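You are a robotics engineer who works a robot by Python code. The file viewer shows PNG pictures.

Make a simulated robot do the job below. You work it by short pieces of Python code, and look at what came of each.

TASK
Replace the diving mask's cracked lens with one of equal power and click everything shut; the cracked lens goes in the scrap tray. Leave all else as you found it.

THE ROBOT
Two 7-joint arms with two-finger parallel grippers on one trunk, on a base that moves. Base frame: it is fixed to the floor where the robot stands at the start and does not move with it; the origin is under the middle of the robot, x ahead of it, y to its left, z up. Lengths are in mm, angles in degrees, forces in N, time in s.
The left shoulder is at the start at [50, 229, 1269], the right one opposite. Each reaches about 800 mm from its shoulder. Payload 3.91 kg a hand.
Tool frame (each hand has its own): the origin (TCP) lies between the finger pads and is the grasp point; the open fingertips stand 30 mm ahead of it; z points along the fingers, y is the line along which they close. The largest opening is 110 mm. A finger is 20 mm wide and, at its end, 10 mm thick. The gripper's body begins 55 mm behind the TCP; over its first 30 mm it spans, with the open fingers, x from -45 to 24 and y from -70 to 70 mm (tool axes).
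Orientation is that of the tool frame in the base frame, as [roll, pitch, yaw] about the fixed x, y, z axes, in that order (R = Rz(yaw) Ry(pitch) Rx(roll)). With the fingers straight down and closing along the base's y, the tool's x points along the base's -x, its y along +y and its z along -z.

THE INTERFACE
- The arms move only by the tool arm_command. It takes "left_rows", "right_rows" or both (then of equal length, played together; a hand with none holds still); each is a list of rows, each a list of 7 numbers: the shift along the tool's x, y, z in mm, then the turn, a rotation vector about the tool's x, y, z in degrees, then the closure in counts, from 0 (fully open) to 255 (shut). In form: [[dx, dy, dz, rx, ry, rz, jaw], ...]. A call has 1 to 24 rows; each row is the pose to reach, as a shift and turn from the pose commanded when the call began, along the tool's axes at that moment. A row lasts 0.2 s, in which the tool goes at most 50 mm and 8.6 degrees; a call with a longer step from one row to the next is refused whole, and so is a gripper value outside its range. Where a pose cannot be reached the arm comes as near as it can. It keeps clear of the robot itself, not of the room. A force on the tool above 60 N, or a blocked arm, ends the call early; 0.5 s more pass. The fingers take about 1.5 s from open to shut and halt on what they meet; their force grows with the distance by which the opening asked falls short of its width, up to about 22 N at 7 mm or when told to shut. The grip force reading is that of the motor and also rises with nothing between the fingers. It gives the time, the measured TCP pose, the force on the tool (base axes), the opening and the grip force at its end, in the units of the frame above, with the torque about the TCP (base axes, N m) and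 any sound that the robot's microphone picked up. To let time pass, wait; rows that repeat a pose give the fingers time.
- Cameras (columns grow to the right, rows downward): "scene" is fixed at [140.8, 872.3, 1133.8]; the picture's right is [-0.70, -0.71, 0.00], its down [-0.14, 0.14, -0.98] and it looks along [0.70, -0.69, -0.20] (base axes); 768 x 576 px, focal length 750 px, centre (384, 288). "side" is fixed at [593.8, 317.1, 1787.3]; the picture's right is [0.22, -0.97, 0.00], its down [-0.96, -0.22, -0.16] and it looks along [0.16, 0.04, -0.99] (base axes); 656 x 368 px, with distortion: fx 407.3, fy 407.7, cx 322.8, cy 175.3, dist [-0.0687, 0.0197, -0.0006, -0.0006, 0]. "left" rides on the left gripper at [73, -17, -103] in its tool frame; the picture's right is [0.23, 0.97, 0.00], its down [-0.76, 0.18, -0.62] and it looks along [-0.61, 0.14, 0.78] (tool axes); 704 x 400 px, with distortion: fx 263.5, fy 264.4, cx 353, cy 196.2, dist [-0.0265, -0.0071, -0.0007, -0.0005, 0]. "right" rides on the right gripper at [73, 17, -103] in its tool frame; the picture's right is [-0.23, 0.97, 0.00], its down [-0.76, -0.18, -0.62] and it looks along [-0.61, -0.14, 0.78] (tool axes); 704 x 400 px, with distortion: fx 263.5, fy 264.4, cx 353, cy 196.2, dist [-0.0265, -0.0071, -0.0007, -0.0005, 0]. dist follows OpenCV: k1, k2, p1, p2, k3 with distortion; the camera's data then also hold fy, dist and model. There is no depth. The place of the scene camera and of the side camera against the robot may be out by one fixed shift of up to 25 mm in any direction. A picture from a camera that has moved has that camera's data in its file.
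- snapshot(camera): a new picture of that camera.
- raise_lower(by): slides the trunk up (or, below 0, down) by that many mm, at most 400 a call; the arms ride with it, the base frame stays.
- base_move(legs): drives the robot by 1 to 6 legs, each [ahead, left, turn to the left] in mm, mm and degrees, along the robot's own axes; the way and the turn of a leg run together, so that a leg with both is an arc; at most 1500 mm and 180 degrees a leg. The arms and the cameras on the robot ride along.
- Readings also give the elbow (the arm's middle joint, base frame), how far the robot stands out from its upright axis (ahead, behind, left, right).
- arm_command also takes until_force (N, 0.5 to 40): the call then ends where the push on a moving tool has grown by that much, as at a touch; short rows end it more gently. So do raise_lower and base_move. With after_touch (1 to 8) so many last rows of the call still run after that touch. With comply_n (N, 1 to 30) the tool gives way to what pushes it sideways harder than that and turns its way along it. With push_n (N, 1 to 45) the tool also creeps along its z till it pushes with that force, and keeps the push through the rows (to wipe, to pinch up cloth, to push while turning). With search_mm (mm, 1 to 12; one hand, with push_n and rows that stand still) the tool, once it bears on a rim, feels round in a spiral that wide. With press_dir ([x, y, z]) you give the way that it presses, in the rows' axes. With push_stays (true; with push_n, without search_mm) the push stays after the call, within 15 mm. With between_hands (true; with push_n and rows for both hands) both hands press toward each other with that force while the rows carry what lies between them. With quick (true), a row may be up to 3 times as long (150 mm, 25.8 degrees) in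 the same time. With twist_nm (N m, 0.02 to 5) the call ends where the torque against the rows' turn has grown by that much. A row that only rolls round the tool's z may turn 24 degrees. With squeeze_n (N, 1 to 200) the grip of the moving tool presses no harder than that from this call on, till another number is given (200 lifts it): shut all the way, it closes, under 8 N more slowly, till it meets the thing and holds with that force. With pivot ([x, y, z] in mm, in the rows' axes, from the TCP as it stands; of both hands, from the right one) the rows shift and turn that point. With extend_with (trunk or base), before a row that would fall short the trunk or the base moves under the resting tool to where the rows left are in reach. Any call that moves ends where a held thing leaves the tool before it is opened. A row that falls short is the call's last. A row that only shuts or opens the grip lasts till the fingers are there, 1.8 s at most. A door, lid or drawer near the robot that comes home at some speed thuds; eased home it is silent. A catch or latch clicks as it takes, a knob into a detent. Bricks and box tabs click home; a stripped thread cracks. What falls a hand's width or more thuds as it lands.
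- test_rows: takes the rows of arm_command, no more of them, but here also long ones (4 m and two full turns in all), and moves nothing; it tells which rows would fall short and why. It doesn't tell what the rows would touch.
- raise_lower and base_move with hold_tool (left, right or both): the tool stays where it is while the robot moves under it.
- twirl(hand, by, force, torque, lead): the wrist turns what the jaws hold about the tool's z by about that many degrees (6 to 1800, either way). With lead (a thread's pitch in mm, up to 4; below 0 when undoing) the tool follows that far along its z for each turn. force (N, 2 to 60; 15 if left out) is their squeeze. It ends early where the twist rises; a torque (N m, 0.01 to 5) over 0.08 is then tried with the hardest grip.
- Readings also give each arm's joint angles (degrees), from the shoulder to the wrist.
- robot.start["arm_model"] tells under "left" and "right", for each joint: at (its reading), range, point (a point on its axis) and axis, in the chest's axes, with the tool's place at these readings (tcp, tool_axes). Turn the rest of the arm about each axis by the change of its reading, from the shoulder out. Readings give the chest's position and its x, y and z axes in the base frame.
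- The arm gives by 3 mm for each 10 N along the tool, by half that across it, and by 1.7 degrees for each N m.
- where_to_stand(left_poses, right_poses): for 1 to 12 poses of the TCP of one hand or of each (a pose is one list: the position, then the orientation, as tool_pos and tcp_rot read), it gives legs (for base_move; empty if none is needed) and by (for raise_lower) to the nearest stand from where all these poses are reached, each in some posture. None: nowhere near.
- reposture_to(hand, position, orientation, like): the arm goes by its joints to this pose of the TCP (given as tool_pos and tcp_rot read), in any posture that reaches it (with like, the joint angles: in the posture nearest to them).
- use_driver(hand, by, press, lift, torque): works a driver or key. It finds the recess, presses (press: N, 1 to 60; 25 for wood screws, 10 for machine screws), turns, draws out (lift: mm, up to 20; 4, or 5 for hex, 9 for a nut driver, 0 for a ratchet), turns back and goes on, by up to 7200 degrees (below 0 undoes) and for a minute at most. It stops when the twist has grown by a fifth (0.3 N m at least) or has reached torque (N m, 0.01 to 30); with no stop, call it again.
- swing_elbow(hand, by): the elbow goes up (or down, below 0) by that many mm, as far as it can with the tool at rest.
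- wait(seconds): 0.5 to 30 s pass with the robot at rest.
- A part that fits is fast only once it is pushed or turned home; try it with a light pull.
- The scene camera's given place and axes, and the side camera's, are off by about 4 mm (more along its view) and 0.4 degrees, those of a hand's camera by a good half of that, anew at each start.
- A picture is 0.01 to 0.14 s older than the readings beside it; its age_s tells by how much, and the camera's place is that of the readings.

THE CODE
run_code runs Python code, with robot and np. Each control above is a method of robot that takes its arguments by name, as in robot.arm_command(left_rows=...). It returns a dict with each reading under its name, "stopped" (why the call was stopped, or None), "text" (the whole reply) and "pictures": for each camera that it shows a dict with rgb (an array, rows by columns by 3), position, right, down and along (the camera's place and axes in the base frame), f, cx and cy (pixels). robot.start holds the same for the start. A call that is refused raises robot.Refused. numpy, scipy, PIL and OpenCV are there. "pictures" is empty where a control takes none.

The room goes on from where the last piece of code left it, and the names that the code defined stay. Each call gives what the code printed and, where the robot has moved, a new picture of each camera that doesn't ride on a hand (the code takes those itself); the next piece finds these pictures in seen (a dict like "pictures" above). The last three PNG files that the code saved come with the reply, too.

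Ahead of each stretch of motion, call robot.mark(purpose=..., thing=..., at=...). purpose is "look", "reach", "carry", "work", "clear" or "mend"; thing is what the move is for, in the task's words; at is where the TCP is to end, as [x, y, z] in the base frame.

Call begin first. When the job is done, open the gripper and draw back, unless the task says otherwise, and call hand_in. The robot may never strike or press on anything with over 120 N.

Request:
begin()

```text
The code runs in /workdir/runs/start0.
clock: 0.0
left_tool_pos: [344.5, 361.8, 1022.1]
left_tcp_rot: [-180.0, -0.1, -180.0]
left_wrist_force: [-0.7, 0.1, 0.2]
left_moment: [0.02, 0.0, -0.02]
left_grip_width: 110.0
left_gripper_force: 0.0
left_joint angles: [17.3, 74.6, -20.9, 122.7, 76.0, -95.4, 37.1]
left_elbow: [95.2, 525.1, 1187.4]
right_tool_pos: [477.5, 50.1, 1004.9]
right_tcp_rot: [180.0, 0.0, 180.0]
right_wrist_force: [-0.4, 0.1, 0.6]
right_moment: [0.01, 0.0, 0.0]
right_grip_width: 110.3
right_gripper_force: 0.0
right_joint angles: [50.2, -10.3, -43.8, 72.1, 29.6, -114.2, 50.5]
right_elbow: [293.7, -158.5, 1086.9]
trunk travel left (down, up): [-489.0, 14.0]
robot x, y, heading: [0.2, -1.1, 0.1]
stands out: [526.0, 295.0, 596.0, 295.0]
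chest position: [-0.5, 0.5, 1269.2]
chest axes: [[1.0, 0.0, 0.0], [0.0, 1.0, 0.0], [0.0, 0.0, 1.0]]
at 0 s; pictures: scene, side
```

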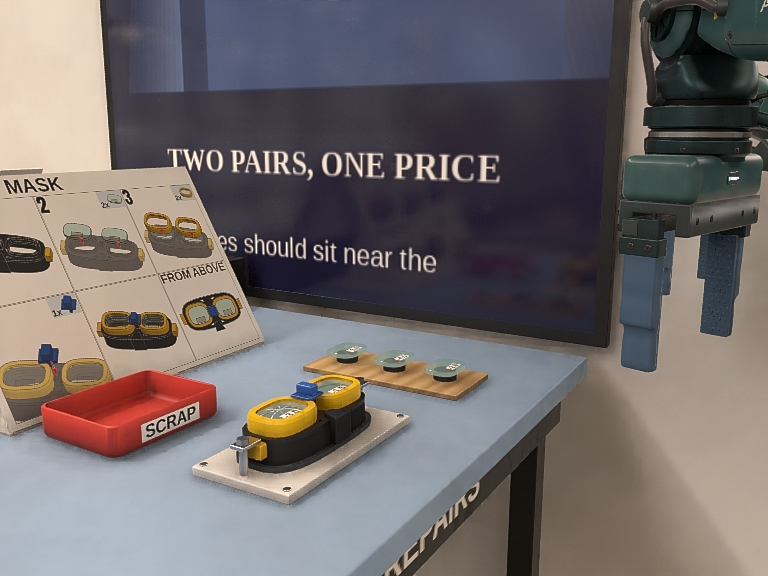

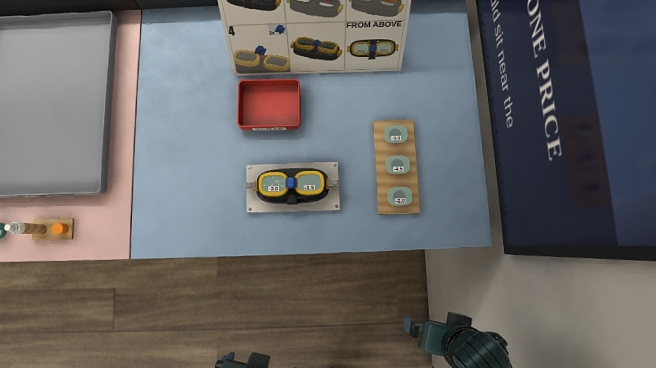

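```python
from PIL import Image
import cv2
print(robot.start.keys())
P=robot.start['pictures']
for k,v in P.items(): print(k,{a:b for a,b in v.items() if a!='rgb'})
def crop(p,box,s,name):
    im=Image.fromarray(p['rgb'] if isinstance(p,dict) else p).crop(box)
    im=im.resize((int(im.width*s),int(im.height*s)),Image.LANCZOS); im.save(name)
crop(P['scene'],(0,150,280,440),4,'a.png')
crop(P['scene'],(180,330,500,510),4,'b.png')
crop(P['side'],(220,100,440,230),6,'c.png')
print(robot.start['arm_model'])
```

```text
dict_keys(['stopped', 'text', 'clock', 'left_tool_pos', 'left_tcp_rot', 'left_wrist_force', 'left_moment', 'left_grip_width', 'left_gripper_force', 'left_joint angles', 'left_elbow', 'right_tool_pos', 'right_tcp_rot', 'right_wrist_force', 'right_moment', 'right_grip_width', 'right_gripper_force', 'right_joint angles', 'right_elbow', 'trunk travel left (down, up)', 'robot x, y, heading', 'stands out', 'chest position', 'chest axes', 'pictures', 'arm_model'])
scene {'position': array([ 140.8,  872.3, 1133.8]), 'right': array([-0.7014, -0.7128,  0.    ]), 'down': array([-0.1428,  0.1405, -0.9797]), 'along': array([ 0.6983, -0.6872, -0.2003]), 'f': 749.7, 'cx': 384.0, 'cy': 288.0, 'age_s': 0.095}
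right {'position': array([ 405.4,   68.9, 1105.6]), 'right': array([0.2274, 0.9738, 0.0017]), 'down': array([ 0.7616, -0.179 ,  0.6228]), 'along': array([ 0.6068, -0.1403, -0.7823]), 'f': 263.5, 'cx': 353.0, 'cy': 196.2, 'fy': 264.4, 'dist': array([-0.0265, -0.0071, -0.0007, -0.0005,  0.    ]), 'model': 'radial', 'age_s': 0.078}
left {'position': array([ 273.3,  343.8, 1126.7]), 'right': array([-0.2271,  0.9739,  0.0012]), 'down': array([0.7613, 0.1768, 0.6239]), 'along': array([ 0.6073,  0.1426, -0.7816]), 'f': 263.5, 'cx': 353.0, 'cy': 196.2, 'fy': 264.4, 'dist': array([-0.0265, -0.0071, -0.0007, -0.0005,  0.    ]), 'model': 'radial', 'age_s': 0.087}
side {'position': array([ 593.8,  317.1, 1787.3]), 'right': array([ 0.2241, -0.9746,  0.    ]), 'down': array([-0.9617, -0.2211, -0.1621]), 'along': array([ 0.158 ,  0.0363, -0.9868]), 'f': 407.3, 'cx': 322.8, 'cy': 175.3, 'fy': 407.7, 'dist': array([-0.0687,  0.0197, -0.0006, -0.0006,  0.    ]), 'model': 'radial', 'age_s': 0.086}
{'left': {'at': [17.28, 74.62, -20.92, 122.68, 76.0, -95.38, 37.1], 'range': [[-66.0, 170.0], [-23.0, 147.0], [-147.0, 147.0], [2.0, 144.0], [-164.0, 164.0], [-115.0, 115.0], [-172.0, 172.0]], 'point': [[50.0, 164.6, 0.0], [50.0, 229.0, 0.0], [57.3, 318.7, -23.6], [94.3, 526.0, -79.5], [182.6, 483.6, -75.4], [344.7, 361.1, -56.3], [344.7, 361.1, -111.3]], 'axis': [[0.0, -1.0, 0.0], [0.9549, 0.0, 0.2971], [-0.0788, -0.9642, 0.2533], [-0.0733, -0.2478, -0.966], [-0.7943, 0.6003, -0.0937], [-0.603, -0.7978, 0.0], [0.0001, -0.0001, 1.0]], 'slides': [False, False, False, False, False, False, False], 'tcp': [344.6, 361.1, -246.3], 'tool_axes': [[-1.0, -0.0002, 0.0001], [-0.0002, 1.0, 0.0001], [-0.0001, 0.0001, -1.0]]}, 'right': {'at': [50.24, -10.34, -43.84, 72.13, 29.55, -114.24, 50.5], 'range': [[-66.0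, 170.0], [-23.0, 147.0], [-147.0, 147.0], [2.0, 144.0], [-164.0, 164.0], [-115.0, 115.0], [-172.0, 172.0]], 'point': [[50.0, -164.6, 0.0], [50.0, -229.0, 0.0], [120.3, -212.3, -58.5], [291.8, -159.7, -182.3], [359.6, -92.9, -158.8], [477.9, 50.6, -75.1], [477.9, 50.6, -130.1]], 'axis': [[0.0, -1.0, 0.0], [-0.6395, 0.0, -0.7688], [0.7563, 0.1796, -0.6291], [0.5425, -0.7096, 0.4496], [0.5801, 0.7036, 0.4105], [0.7716, -0.6361, -0.0001], [-0.0001, 0.0001, -1.0]], 'slides': [False, False, False, False, False, False, False], 'tcp': [477.9, 50.6, -265.1], 'tool_axes': [[-1.0, 0.0001, 0.0001], [0.0001, 1.0, 0.0001], [-0.0001, 0.0001, -1.0]]}}
at 0 s; pictures: a.png, b.png, c.png
```

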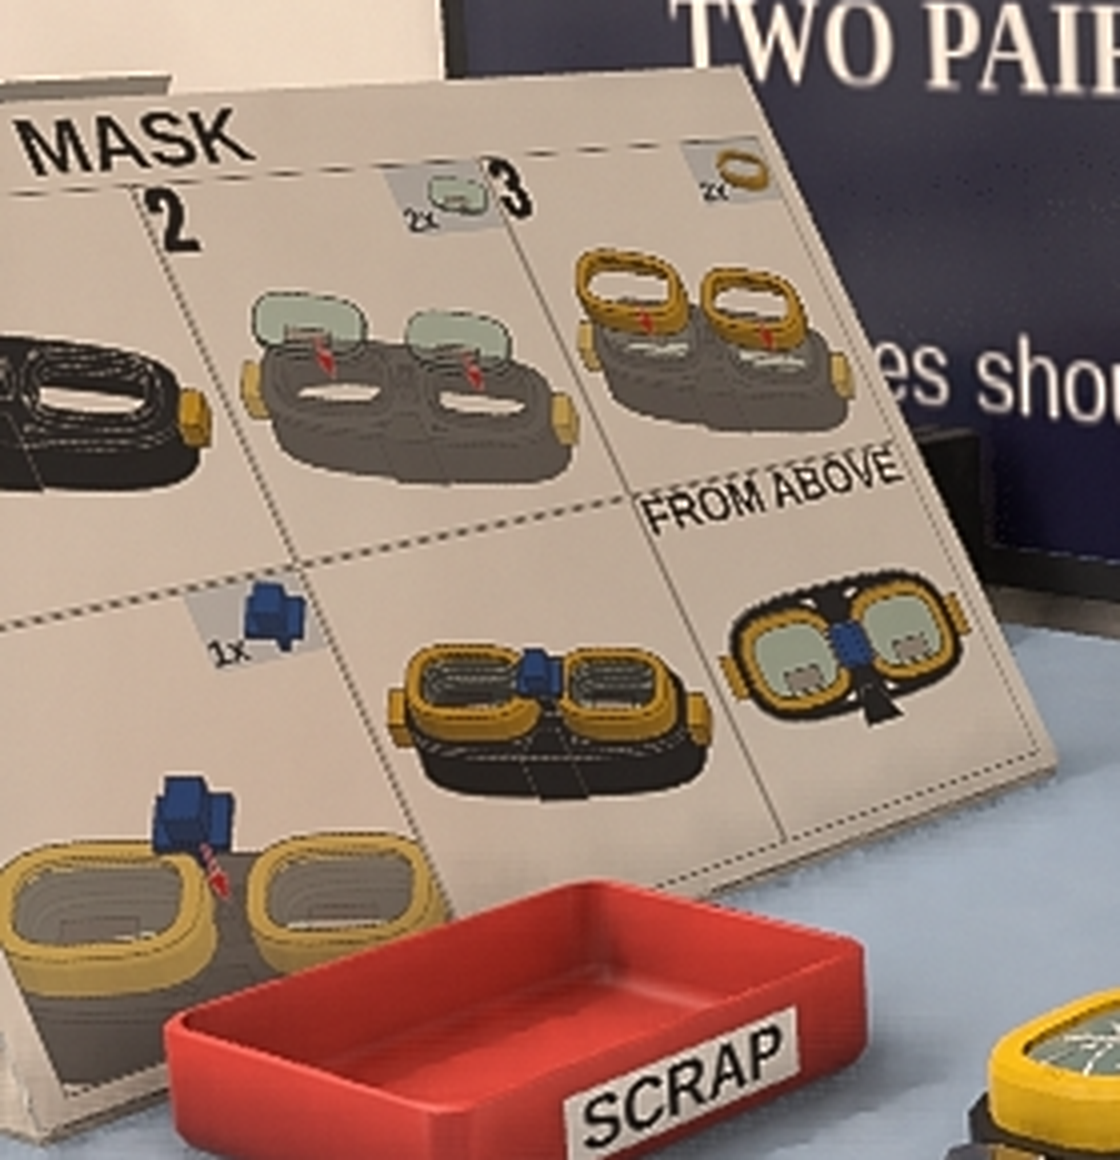

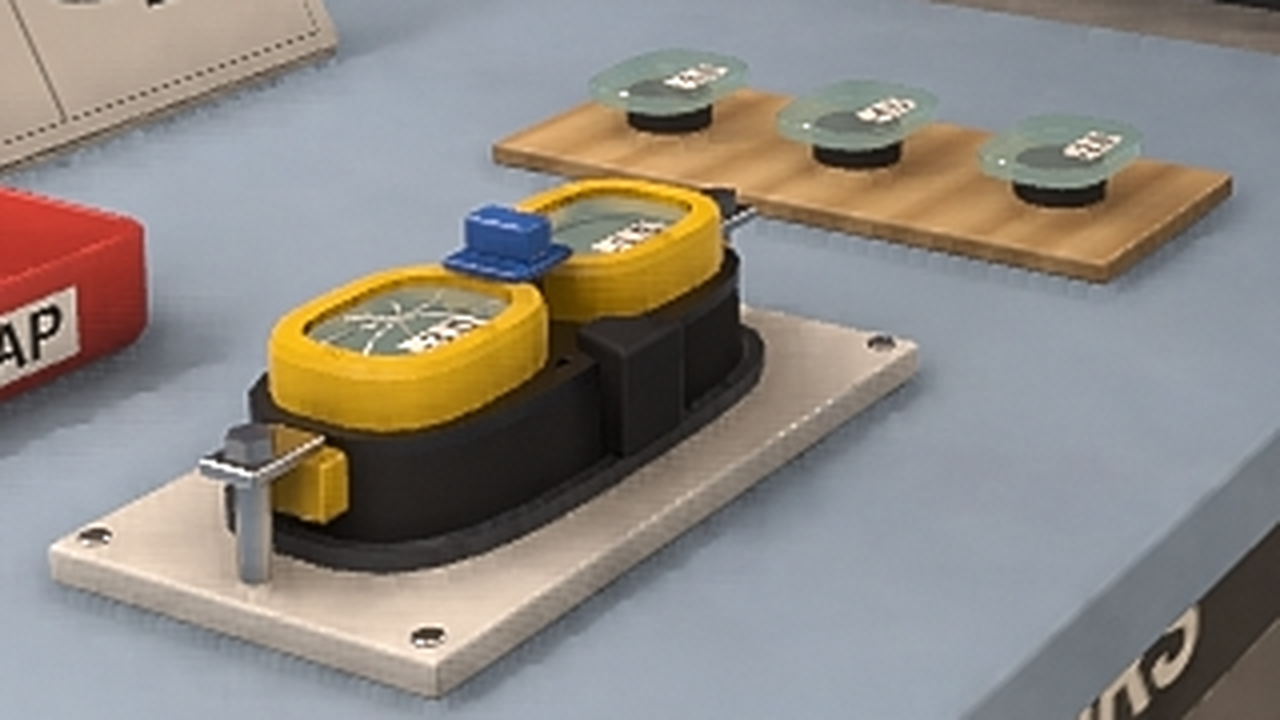

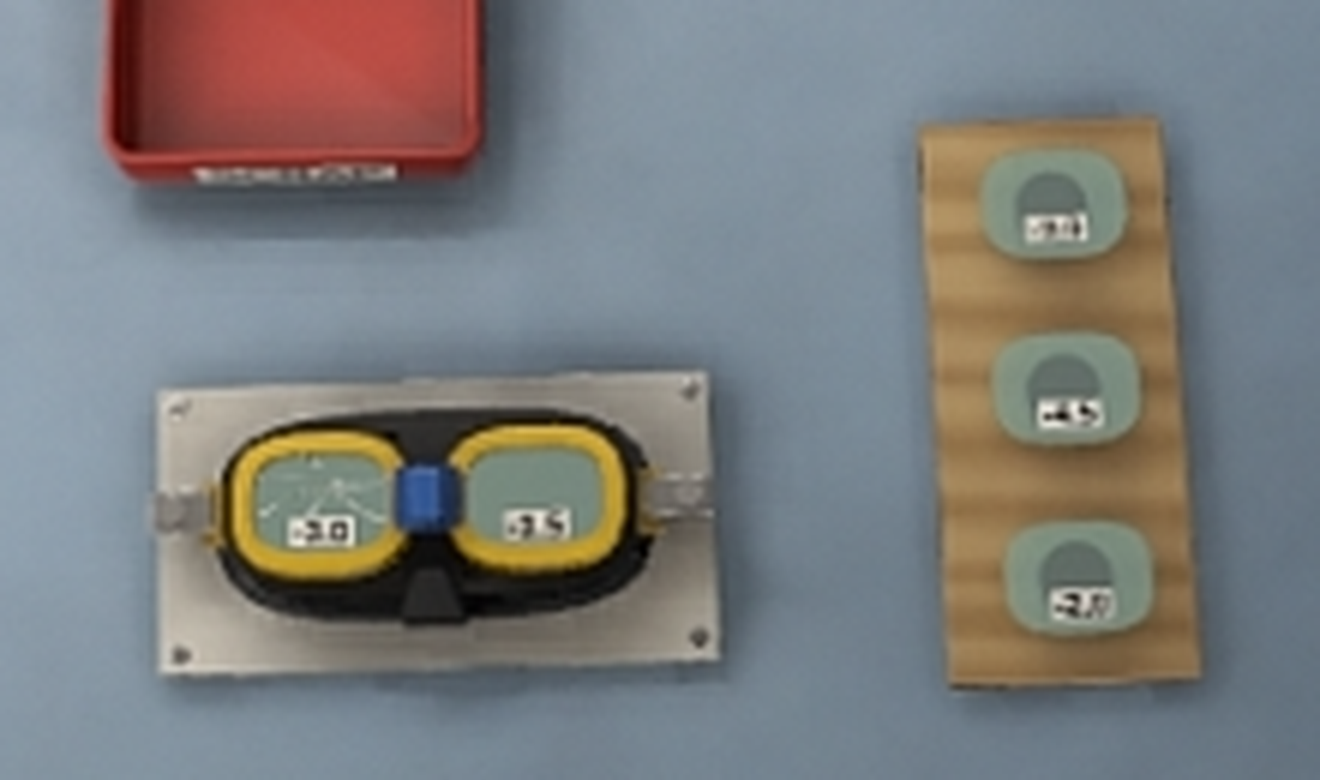

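```python
def avg(cam,n=8):
    L=[robot.snapshot(camera=cam)['pictures'][cam] for i in range(n)]
    p=dict(L[0]); p['rgb']=np.mean([l['rgb'].astype(float) for l in L],0).round().astype(np.uint8); return p
S={c:avg(c,8) for c in ['scene','side','left','right']}
crop(S['left'],(0,0,704,400),2,'a.png')
crop(S['right'],(0,0,704,400),2,'b.png')
crop(S['side'],(200,0,440,230),5,'c.png')
```

```text
at 0 s; pictures: a.png, b.png, c.png
```

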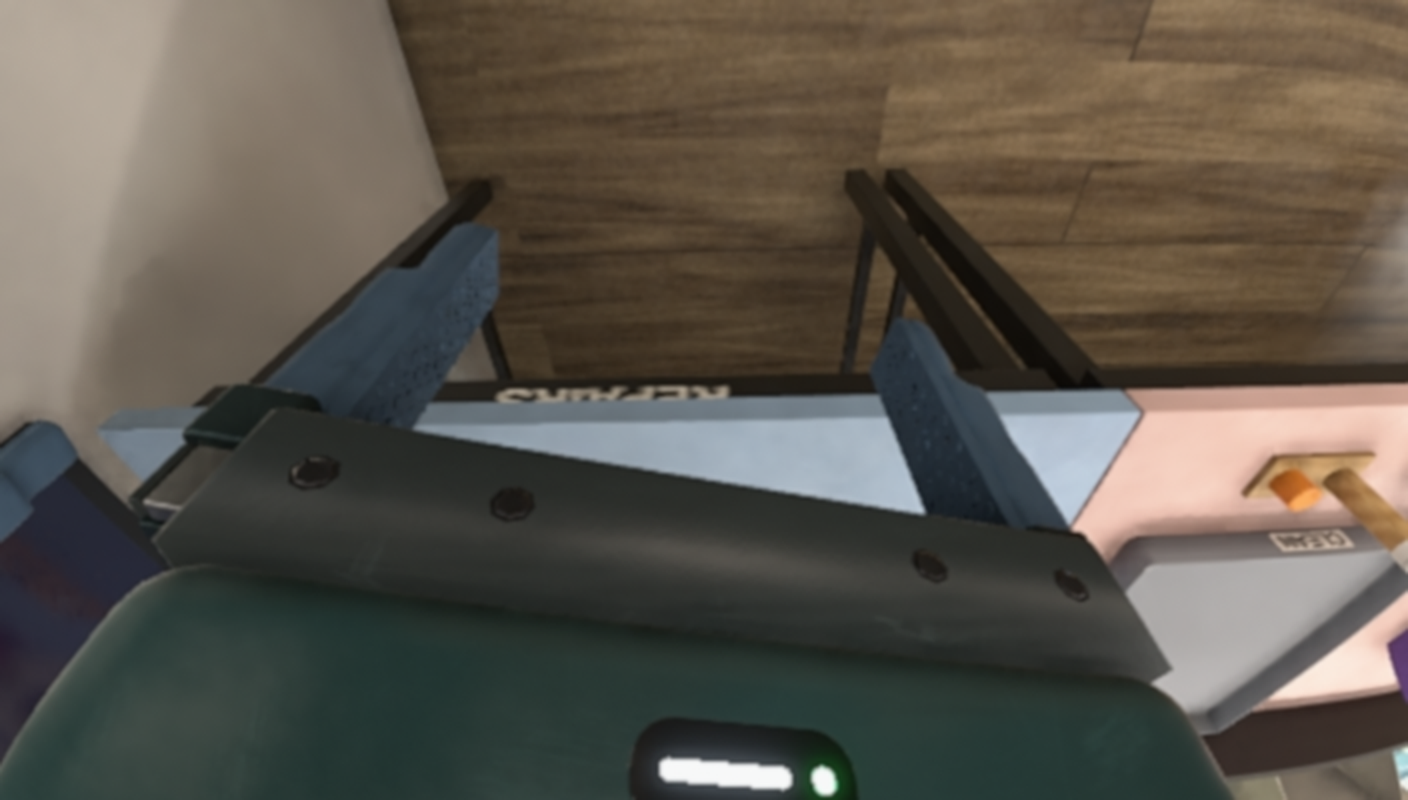

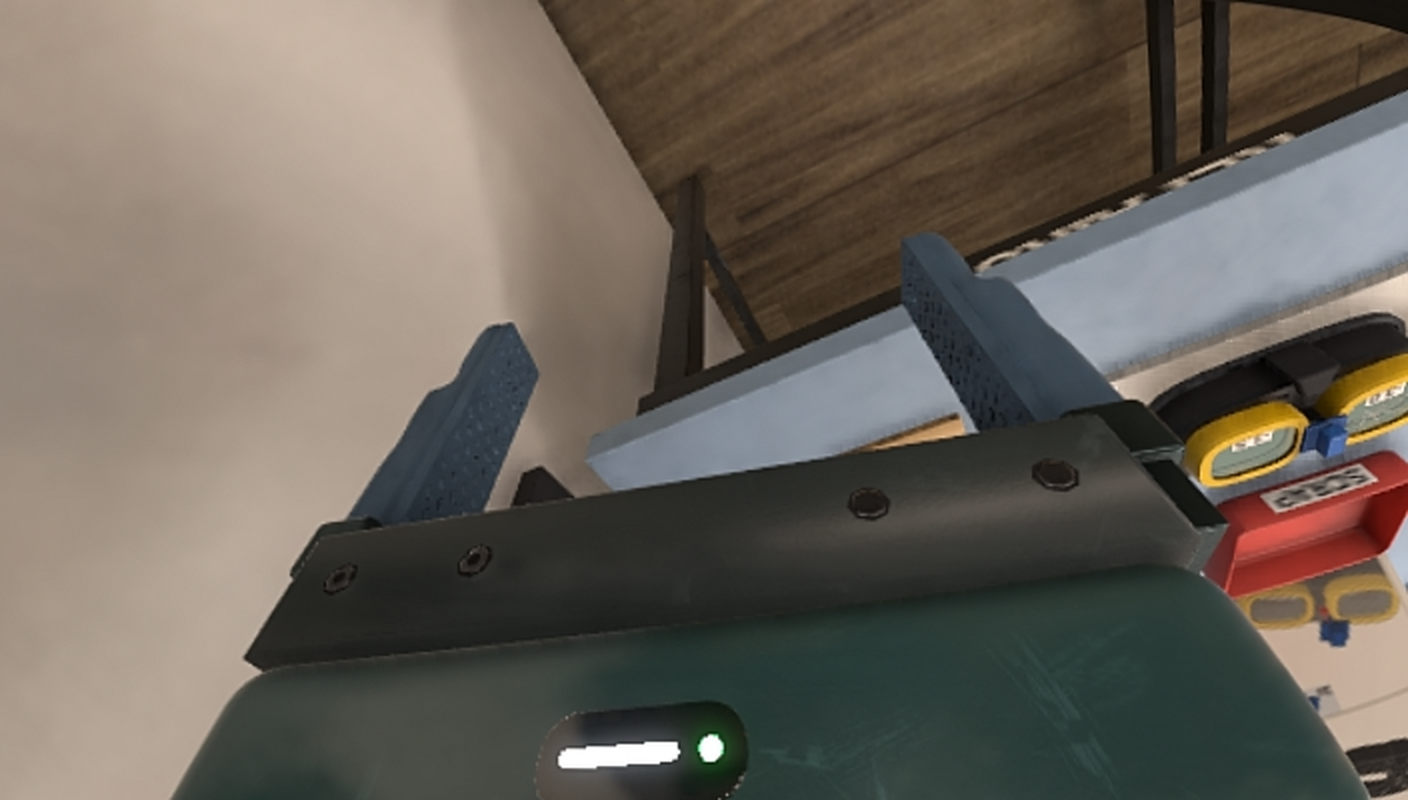

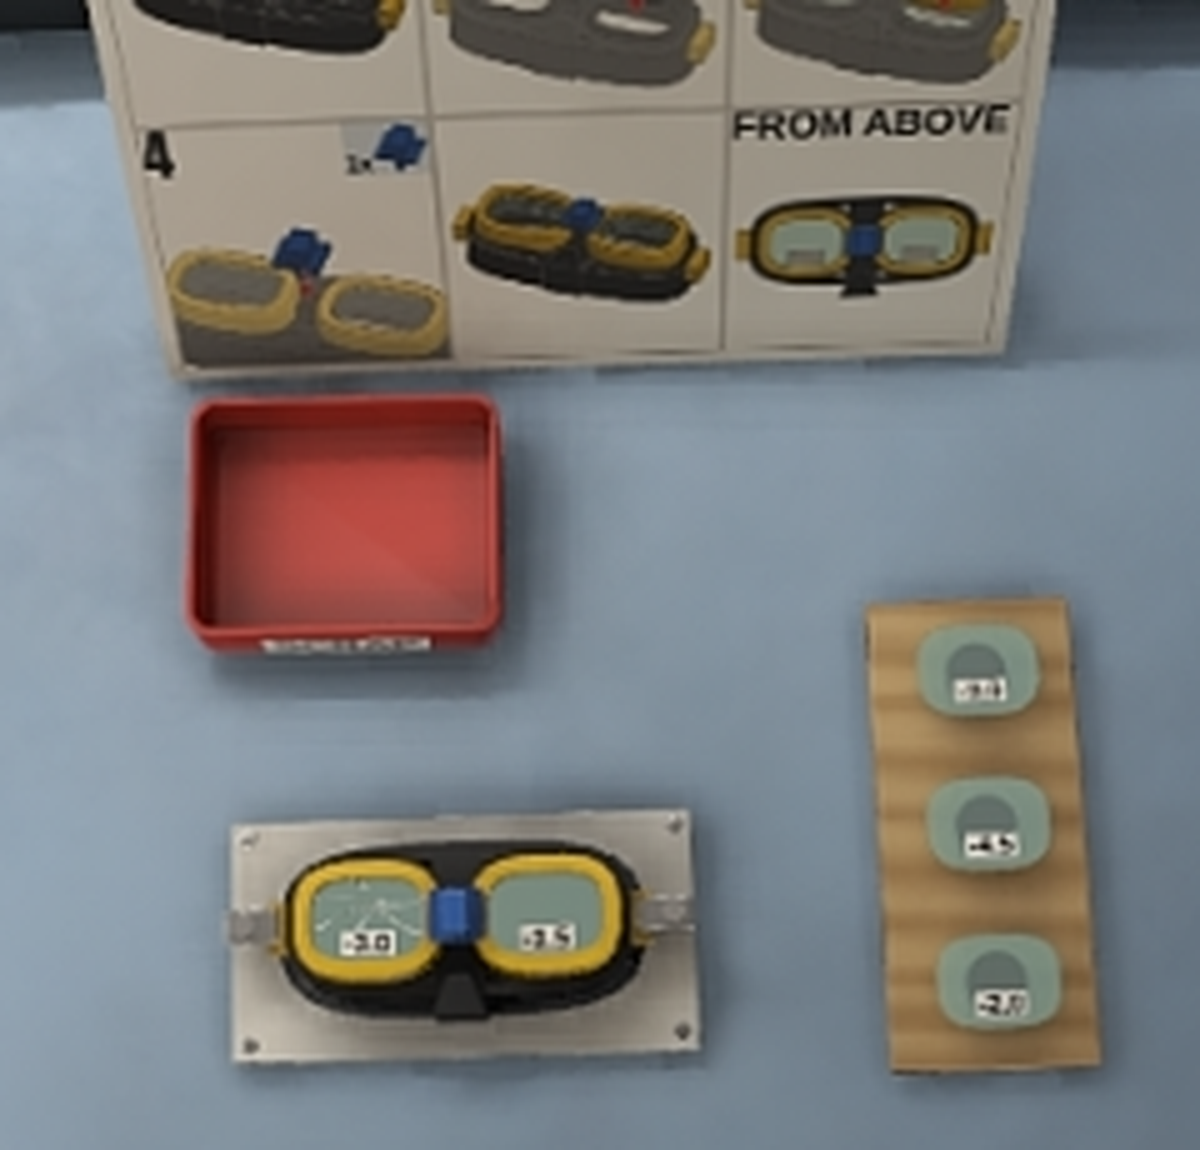

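```python
def Kd(p):
    K=np.array([[p['f'],0,p['cx']],[0,p.get('fy',p['f']),p['cy']],[0,0,1.]]); d=np.array(p.get('dist',np.zeros(5)),float); return K,d
def Rm(p):
    R=np.array([p['right'],p['down'],p['along']],float); u,s,v=np.linalg.svd(R); return u@v
def ray(p,uv):
    K,d=Kd(p)
    x=cv2.undistortPointsIter(np.array([[uv]],float),K,d,None,None,(cv2.TERM_CRITERIA_COUNT|cv2.TERM_CRITERIA_EPS,100,1e-9))[0,0]
    r=Rm(p).T@np.array([x[0],x[1],1]); return np.array(p['position'],float),r/np.linalg.norm(r)
def proj(p,X):
    K,d=Kd(p); X=np.atleast_2d(np.array(X,float))
    Xc=(X-p['position'])@Rm(p).T
    return cv2.projectPoints(Xc,np.zeros(3),np.zeros(3),K,d)[0][:,0]
def onz(p,uv,z):
    o,r=ray(p,uv); return o+r*(z-o[2])/r[2]
def tri(*obs):
    A=np.zeros((3,3));b=np.zeros(3);rs=[]
    for p,uv in obs:
        o,r=ray(p,uv);M=np.eye(3)-np.outer(r,r);A+=M;b+=M@o;rs.append((o,M))
    X=np.linalg.solve(A,b); return X,[round(float(np.linalg.norm(M@(X-o))),1) for o,M in rs]
np.set_printoptions(precision=1,suppress=True)
sc=lambda x,y:(S['scene'],(180+x/4-.5,330+y/4-.5))
sd=lambda x,y:(S['side'],(220+x/6-.5,100+y/6-.5))
for n,a,b in [('screw FL',(95,537),(180,410)),('screw NL',(428,637),(181,656)),('screw NR',(881,343),(699,638)),('clip top',(507,214),(428,492)),
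 ('board FL',(494,146),(919,126)),('board NL',(1108,266),(949,682)),('board NR',(1232,175),(1203,677)),
 ('lens far',(668,80),(1054,204)),('lens mid',(857,113),(1066,389)),('lens near',(1061,151),(1079,577)),('crack ctr',(398,322),(336,485)),('ring L',(408,315),(320,503)),('ring R',(617,220),(537,495))]:
    print(n,*tri(sc(*a),sd(*b)))
print('table corner',*tri((S['scene'],(586,358)),(S['side'],(490,246))))
crop(S['scene'],(220,365,380,485),8,'a.png')
crop(S['scene'],(310,330,490,400),7,'b.png')
crop(S['side'],(245,155,345,220),12,'c.png')
```

```text
screw FL [727.2 529.8 829.8] [2.9, 2.9]
screw NL [632.3 504.6 829.5] [2.8, 2.8]
screw NR [685.4 307.8 829.6] [3.0, 3.0]
clip top [710.  418.7 887.3] [2.7, 2.7]
board FL [909.4 265.9 826.6] [2.8, 2.8]
board NL [689.9 207.  825.6] [1.8, 1.8]
board NR [715.5 110.5 826.3] [3.6, 3.6]
lens far [885.1 207.8 843. ] [3.3, 3.3]
lens mid [812.5 188.5 842.9] [3.3, 3.3]
lens near [740.6 168.5 841.6] [3.1, 3.1]
crack ctr [707.1 455.6 869. ] [2.7, 2.7]
ring L [698.4 459.  874.1] [2.7, 2.7]
ring R [718.3 378.1 874.3] [0.5, 0.5]
table corner [675.8 -70.5 817.6] [4.3, 4.3]
at 0 s; pictures: a.png, b.png, c.png
```

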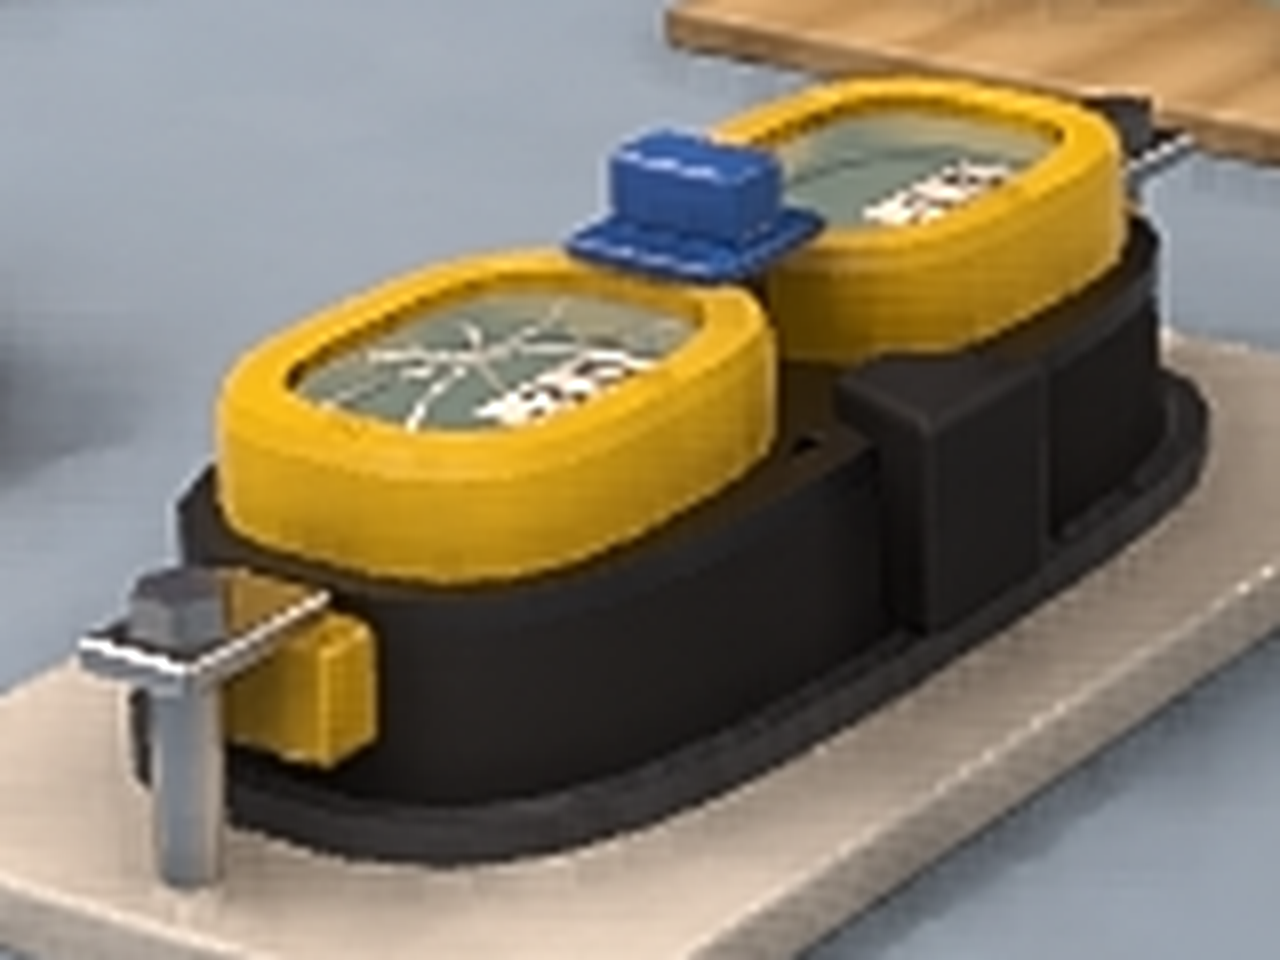

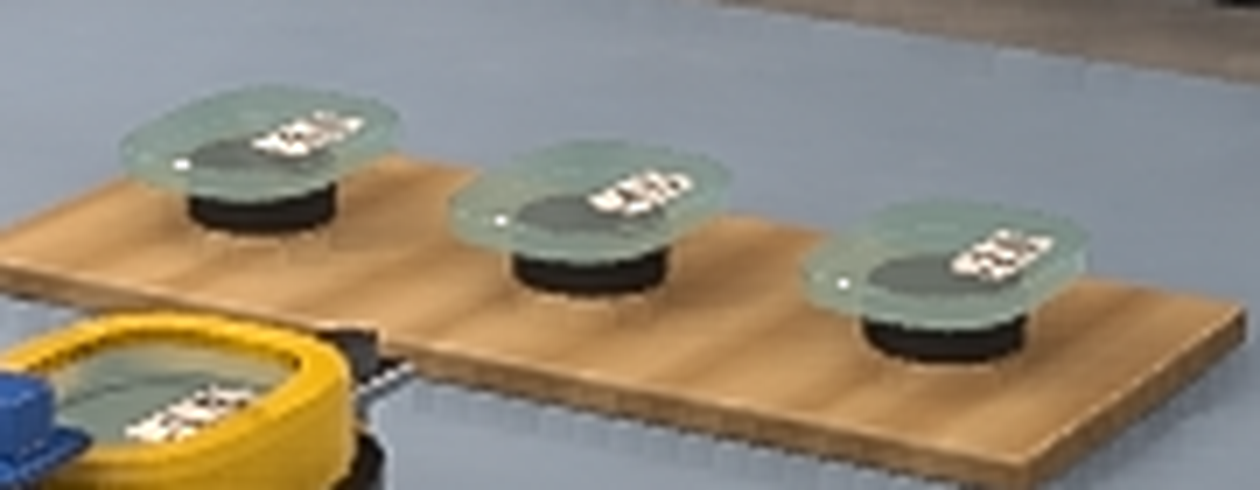

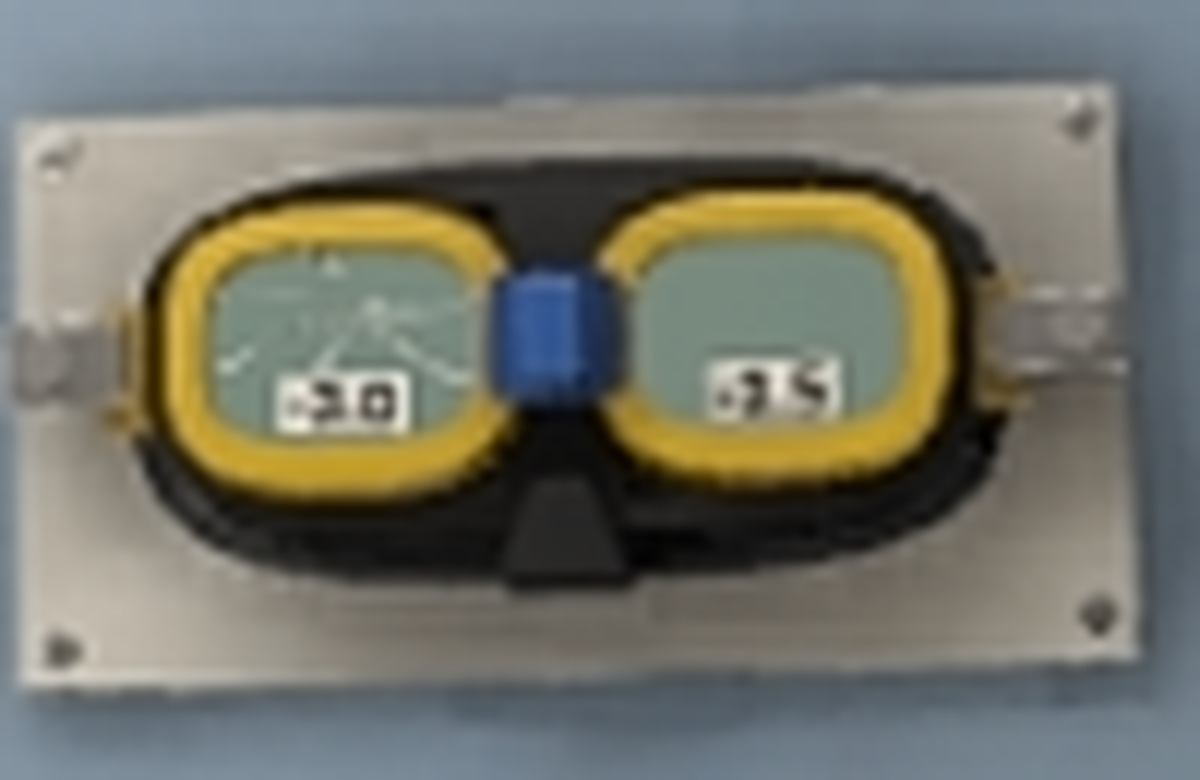

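```python
from PIL import ImageDraw
from scipy.spatial.transform import Rotation as Rot
def overlay(p,box,s,name,polys=[],pts=[]):
    im=Image.fromarray(p['rgb']).crop(box); im=im.resize((int(im.width*s),int(im.height*s)),Image.BICUBIC); d=ImageDraw.Draw(im)
    f=lambda X:[((u+.5-box[0])*s,(v+.5-box[1])*s) for u,v in proj(p,X)]
    for i,pl in enumerate(polys):
        q=f(pl); d.line(q+[q[0]],fill=['red','lime','cyan','magenta','white','orange'][i%6],width=1)
    for X in pts:
        (u,v),=f(X); d.ellipse((u-2,v-2,u+2,v+2),outline='red')
    im.save(name)
def tips(pos,rot,w):
    R=Rot.from_euler('xyz',rot,degrees=True).as_matrix()
    return [np.array([[-10,s*w/2,30],[10,s*w/2,30],[10,s*(w/2+10),30],[-10,s*(w/2+10),30]])@R.T+pos for s in (1,-1)]
st=robot.start
TL=tips(st['left_tool_pos'],st['left_tcp_rot'],110);TR=tips(st['right_tool_pos'],st['right_tcp_rot'],110)
overlay(S['scene'],(590,220,768,400),6,'a.png',TL)
overlay(S['side'],(190,290,520,368),4,'b.png',TL+TR)
overlay(S['right'],(180,80,704,300),2.6,'c.png',TR,[[710,418.7,887.3],[675.8,-70.5,817.6],[689.9,207,825.6]])
for uv in [(426,250),(429,310)]: print('wall',onz(S['side'],uv,0))
for uv in [(0,262),(131,258),(490,246),(300,252)]: print('edge',onz(S['side'],uv,819))
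for uv in [(504,254),(486,60),(655,261)]: print('tv',onz(S['side'],uv,830))
print('tray',onz(S['side'],(269,103.5),855),onz(S['side'],(238,80),855),onz(S['side'],(300,127),855))
print('card',onz(S['side'],(234,76),819),onz(S['side'],(401,71),819))
for uv in [(242,92),(428,87),(448,87)]: print('leg',onz(S['left'],uv,0))
```

```text
wall [ 660.  -128.1    0. ]
wall [ 414.  -189.6    0. ]
edge [ 366.7 1065.5  819. ]
edge [453.4 751.1 819. ]
edge [672.1 -72.4 819. ]
edge [559.5 364.  819. ]
tv [ 660.1 -104.   830. ]
tv [1128.9   14.5  830. ]
tv [ 722.4 -472.3  830. ]
tray [883.9 516.  855. ] [925.2 604.4 855. ] [843.8 430.  855. ]
card [946.1 628.3 819. ] [1053.8  219.5  819. ]
leg [712.3 -29.6   0. ]
leg [517.7 721.    0. ]
leg [498.2 802.   -0. ]
at 0 s; pictures: a.png, b.png, c.png
```

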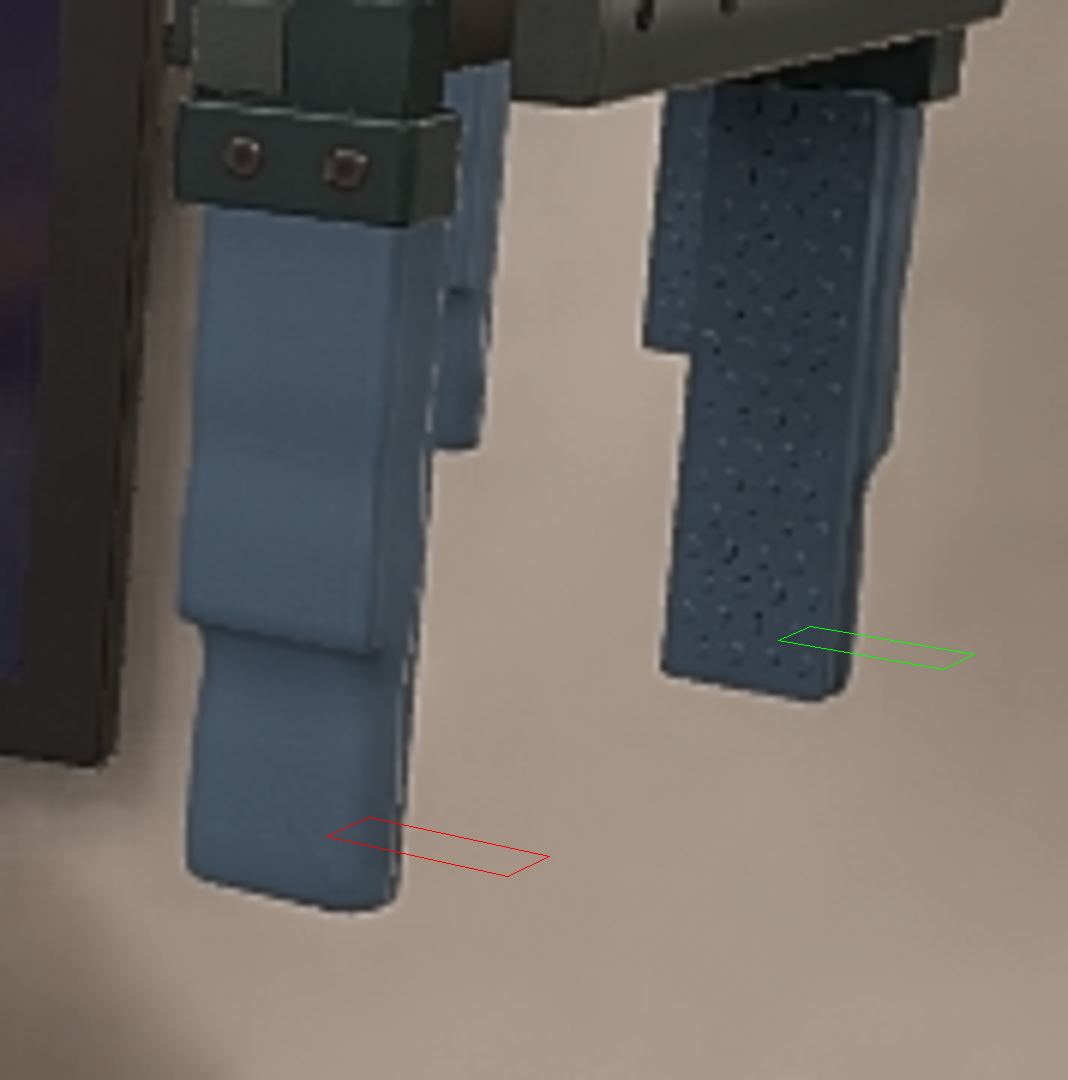

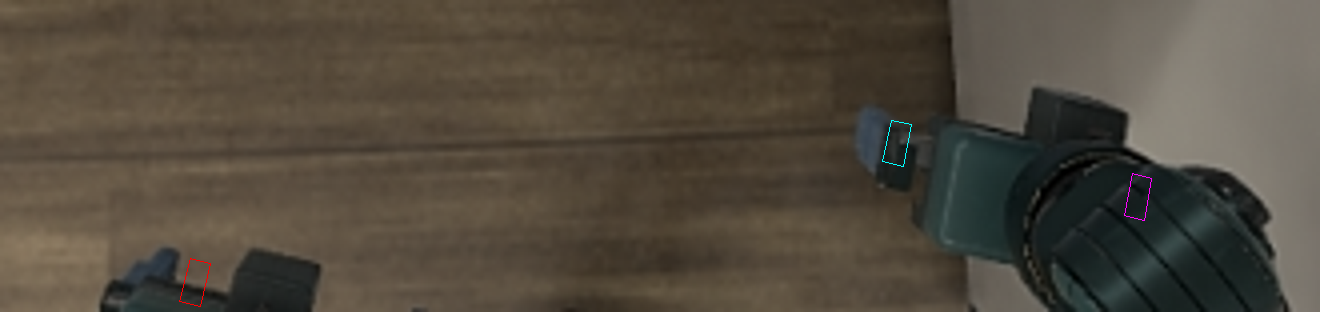

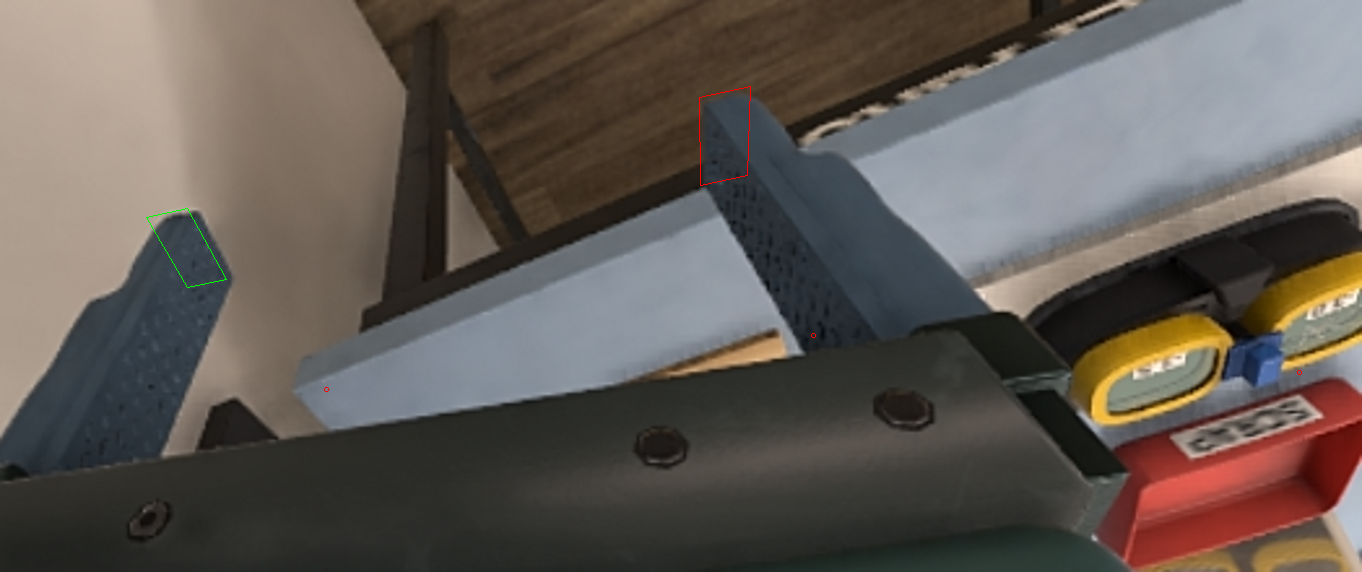

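```python
TH=15.0
def RZ(a): return Rot.from_euler('z',a,degrees=True).as_matrix()
def W(u,v,z): return RZ(TH)@np.array([u,v,z],float)
def UV(X): return np.array(X,float)@RZ(TH)
def Rdown(yaw): return Rot.from_euler('xyz',[180,0,180+yaw],degrees=True).as_matrix()
def eul(R): return Rot.from_matrix(R).as_euler('xyz',degrees=True)
print(Rdown(TH+90))
lp=[list(W(784,206,912))+list(eul(Rdown(TH)))]
rp=[list(W(*q))+list(eul(Rdown(TH+90))) for q in [(784,248,895),(899,-42,870),(975,250,862),(910,105,858)]]
print(robot.where_to_stand(left_poses=lp,right_poses=rp))
crop(S['side'],(0,0,656,368),2,'a.png')
```

```text
[[ 0.3 -1.  -0. ]
 [-1.  -0.3 -0. ]
 [ 0.   0.  -1. ]]
{'stopped': None, 'text': 'legs: [[375.0, 375.0, 0.0], [0.0, 0.0, 15.0]]\nby: -300.0', 'legs': [[375.0, 375.0, 0.0], [0.0, 0.0, 15.0]], 'by': -300.0, 'pictures': {}}
at 0 s; pictures: scene, side, a.png
```

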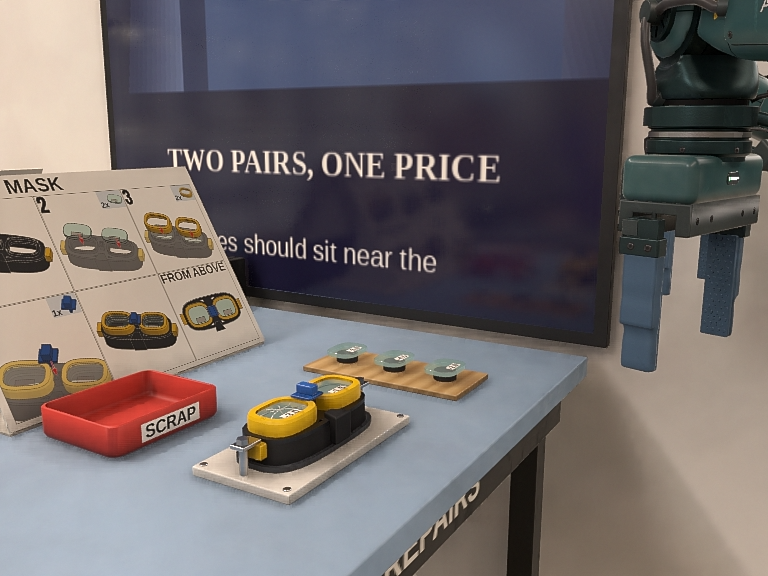

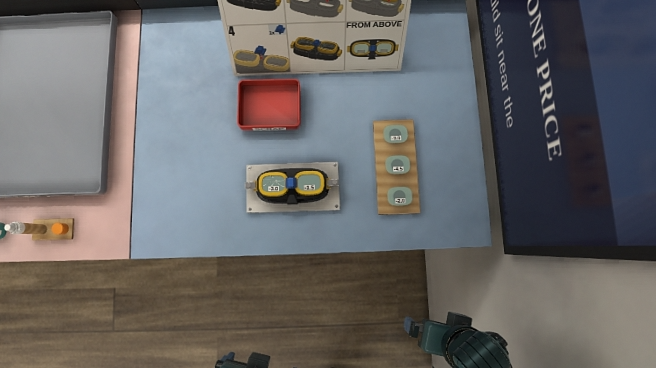

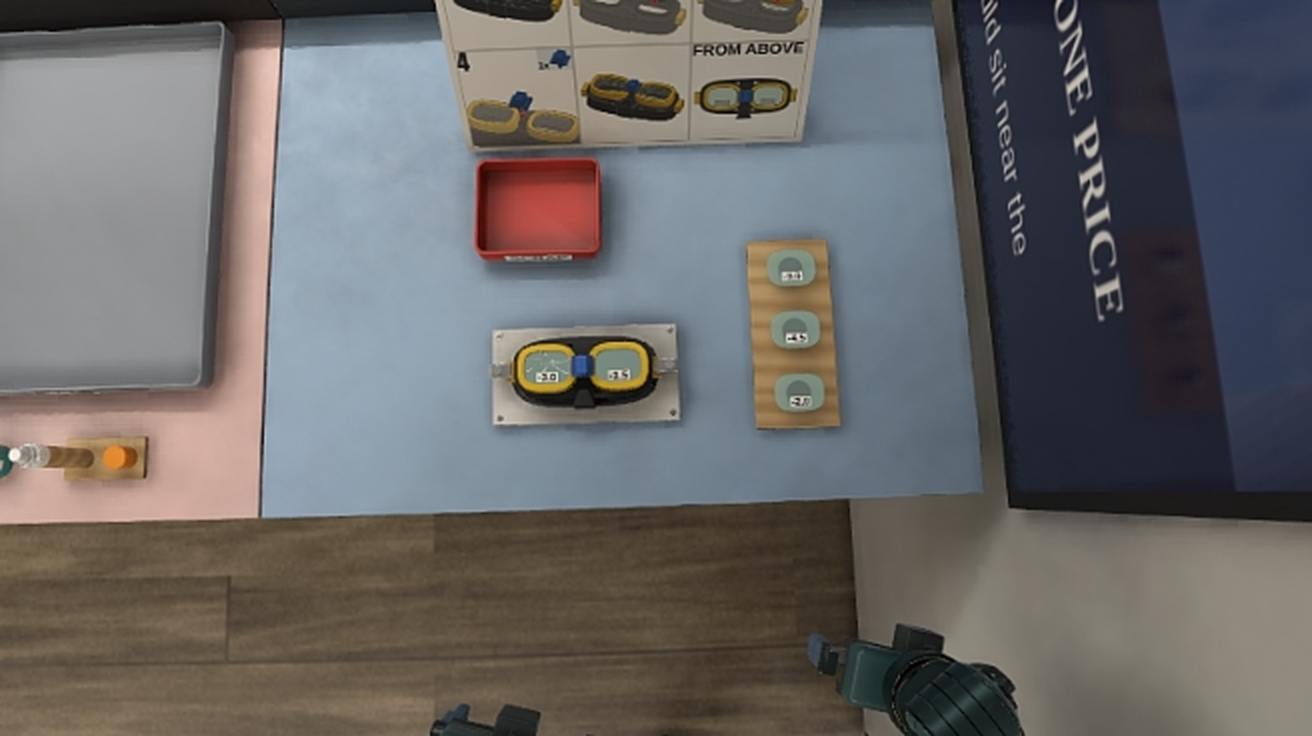

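```python
tgt=W(420,240,0); h=np.radians(TH/2)
d=RZ(-TH/2)@tgt/(np.sin(h)/h)
robot.mark(purpose='reach',thing="diving mask",at=list(map(float,W(420+344.5,240+361.8,1022))))
r=robot.base_move(legs=[[float(d[0]),float(d[1]),TH]])
print(r['text']); print(tgt)
last=r
```

```text
clock: 3.3
left_tool_pos: [590.4, 781.3, 1022.7]
left_tcp_rot: [180.0, 0.0, -165.2]
left_wrist_force: [-0.5, -0.4, 0.5]
left_moment: [0.04, -0.03, 0.01]
left_grip_width: 110.0
left_gripper_force: 0.0
left_joint angles: [17.3, 74.6, -20.9, 122.7, 76.0, -95.4, 37.1]
left_elbow: [307.3, 877.2, 1190.4]
right_tool_pos: [798.3, 514.2, 1003.2]
right_tcp_rot: [180.0, 0.0, -165.1]
right_wrist_force: [0.3, -1.2, 0.0]
right_moment: [0.01, -0.04, 0.01]
right_grip_width: 110.3
right_gripper_force: 0.0
right_joint angles: [50.3, -10.4, -43.8, 72.1, 29.6, -114.2, 50.5]
right_elbow: [674.5, 265.7, 1086.7]
trunk travel left (down, up): [-489.0, 14.0]
robot x, y, heading: [352.1, 348.6, 14.6]
stands out: [525.0, 295.0, 596.0, 295.0]
chest position: [349.5, 343.7, 1269.2]
chest axes: [[0.967, 0.2546, 0.0005], [-0.2546, 0.967, 0.0003], [-0.0005, -0.0004, 1.0]]
[343.6 340.5   0. ]
at 3 s; pictures: scene, side
```

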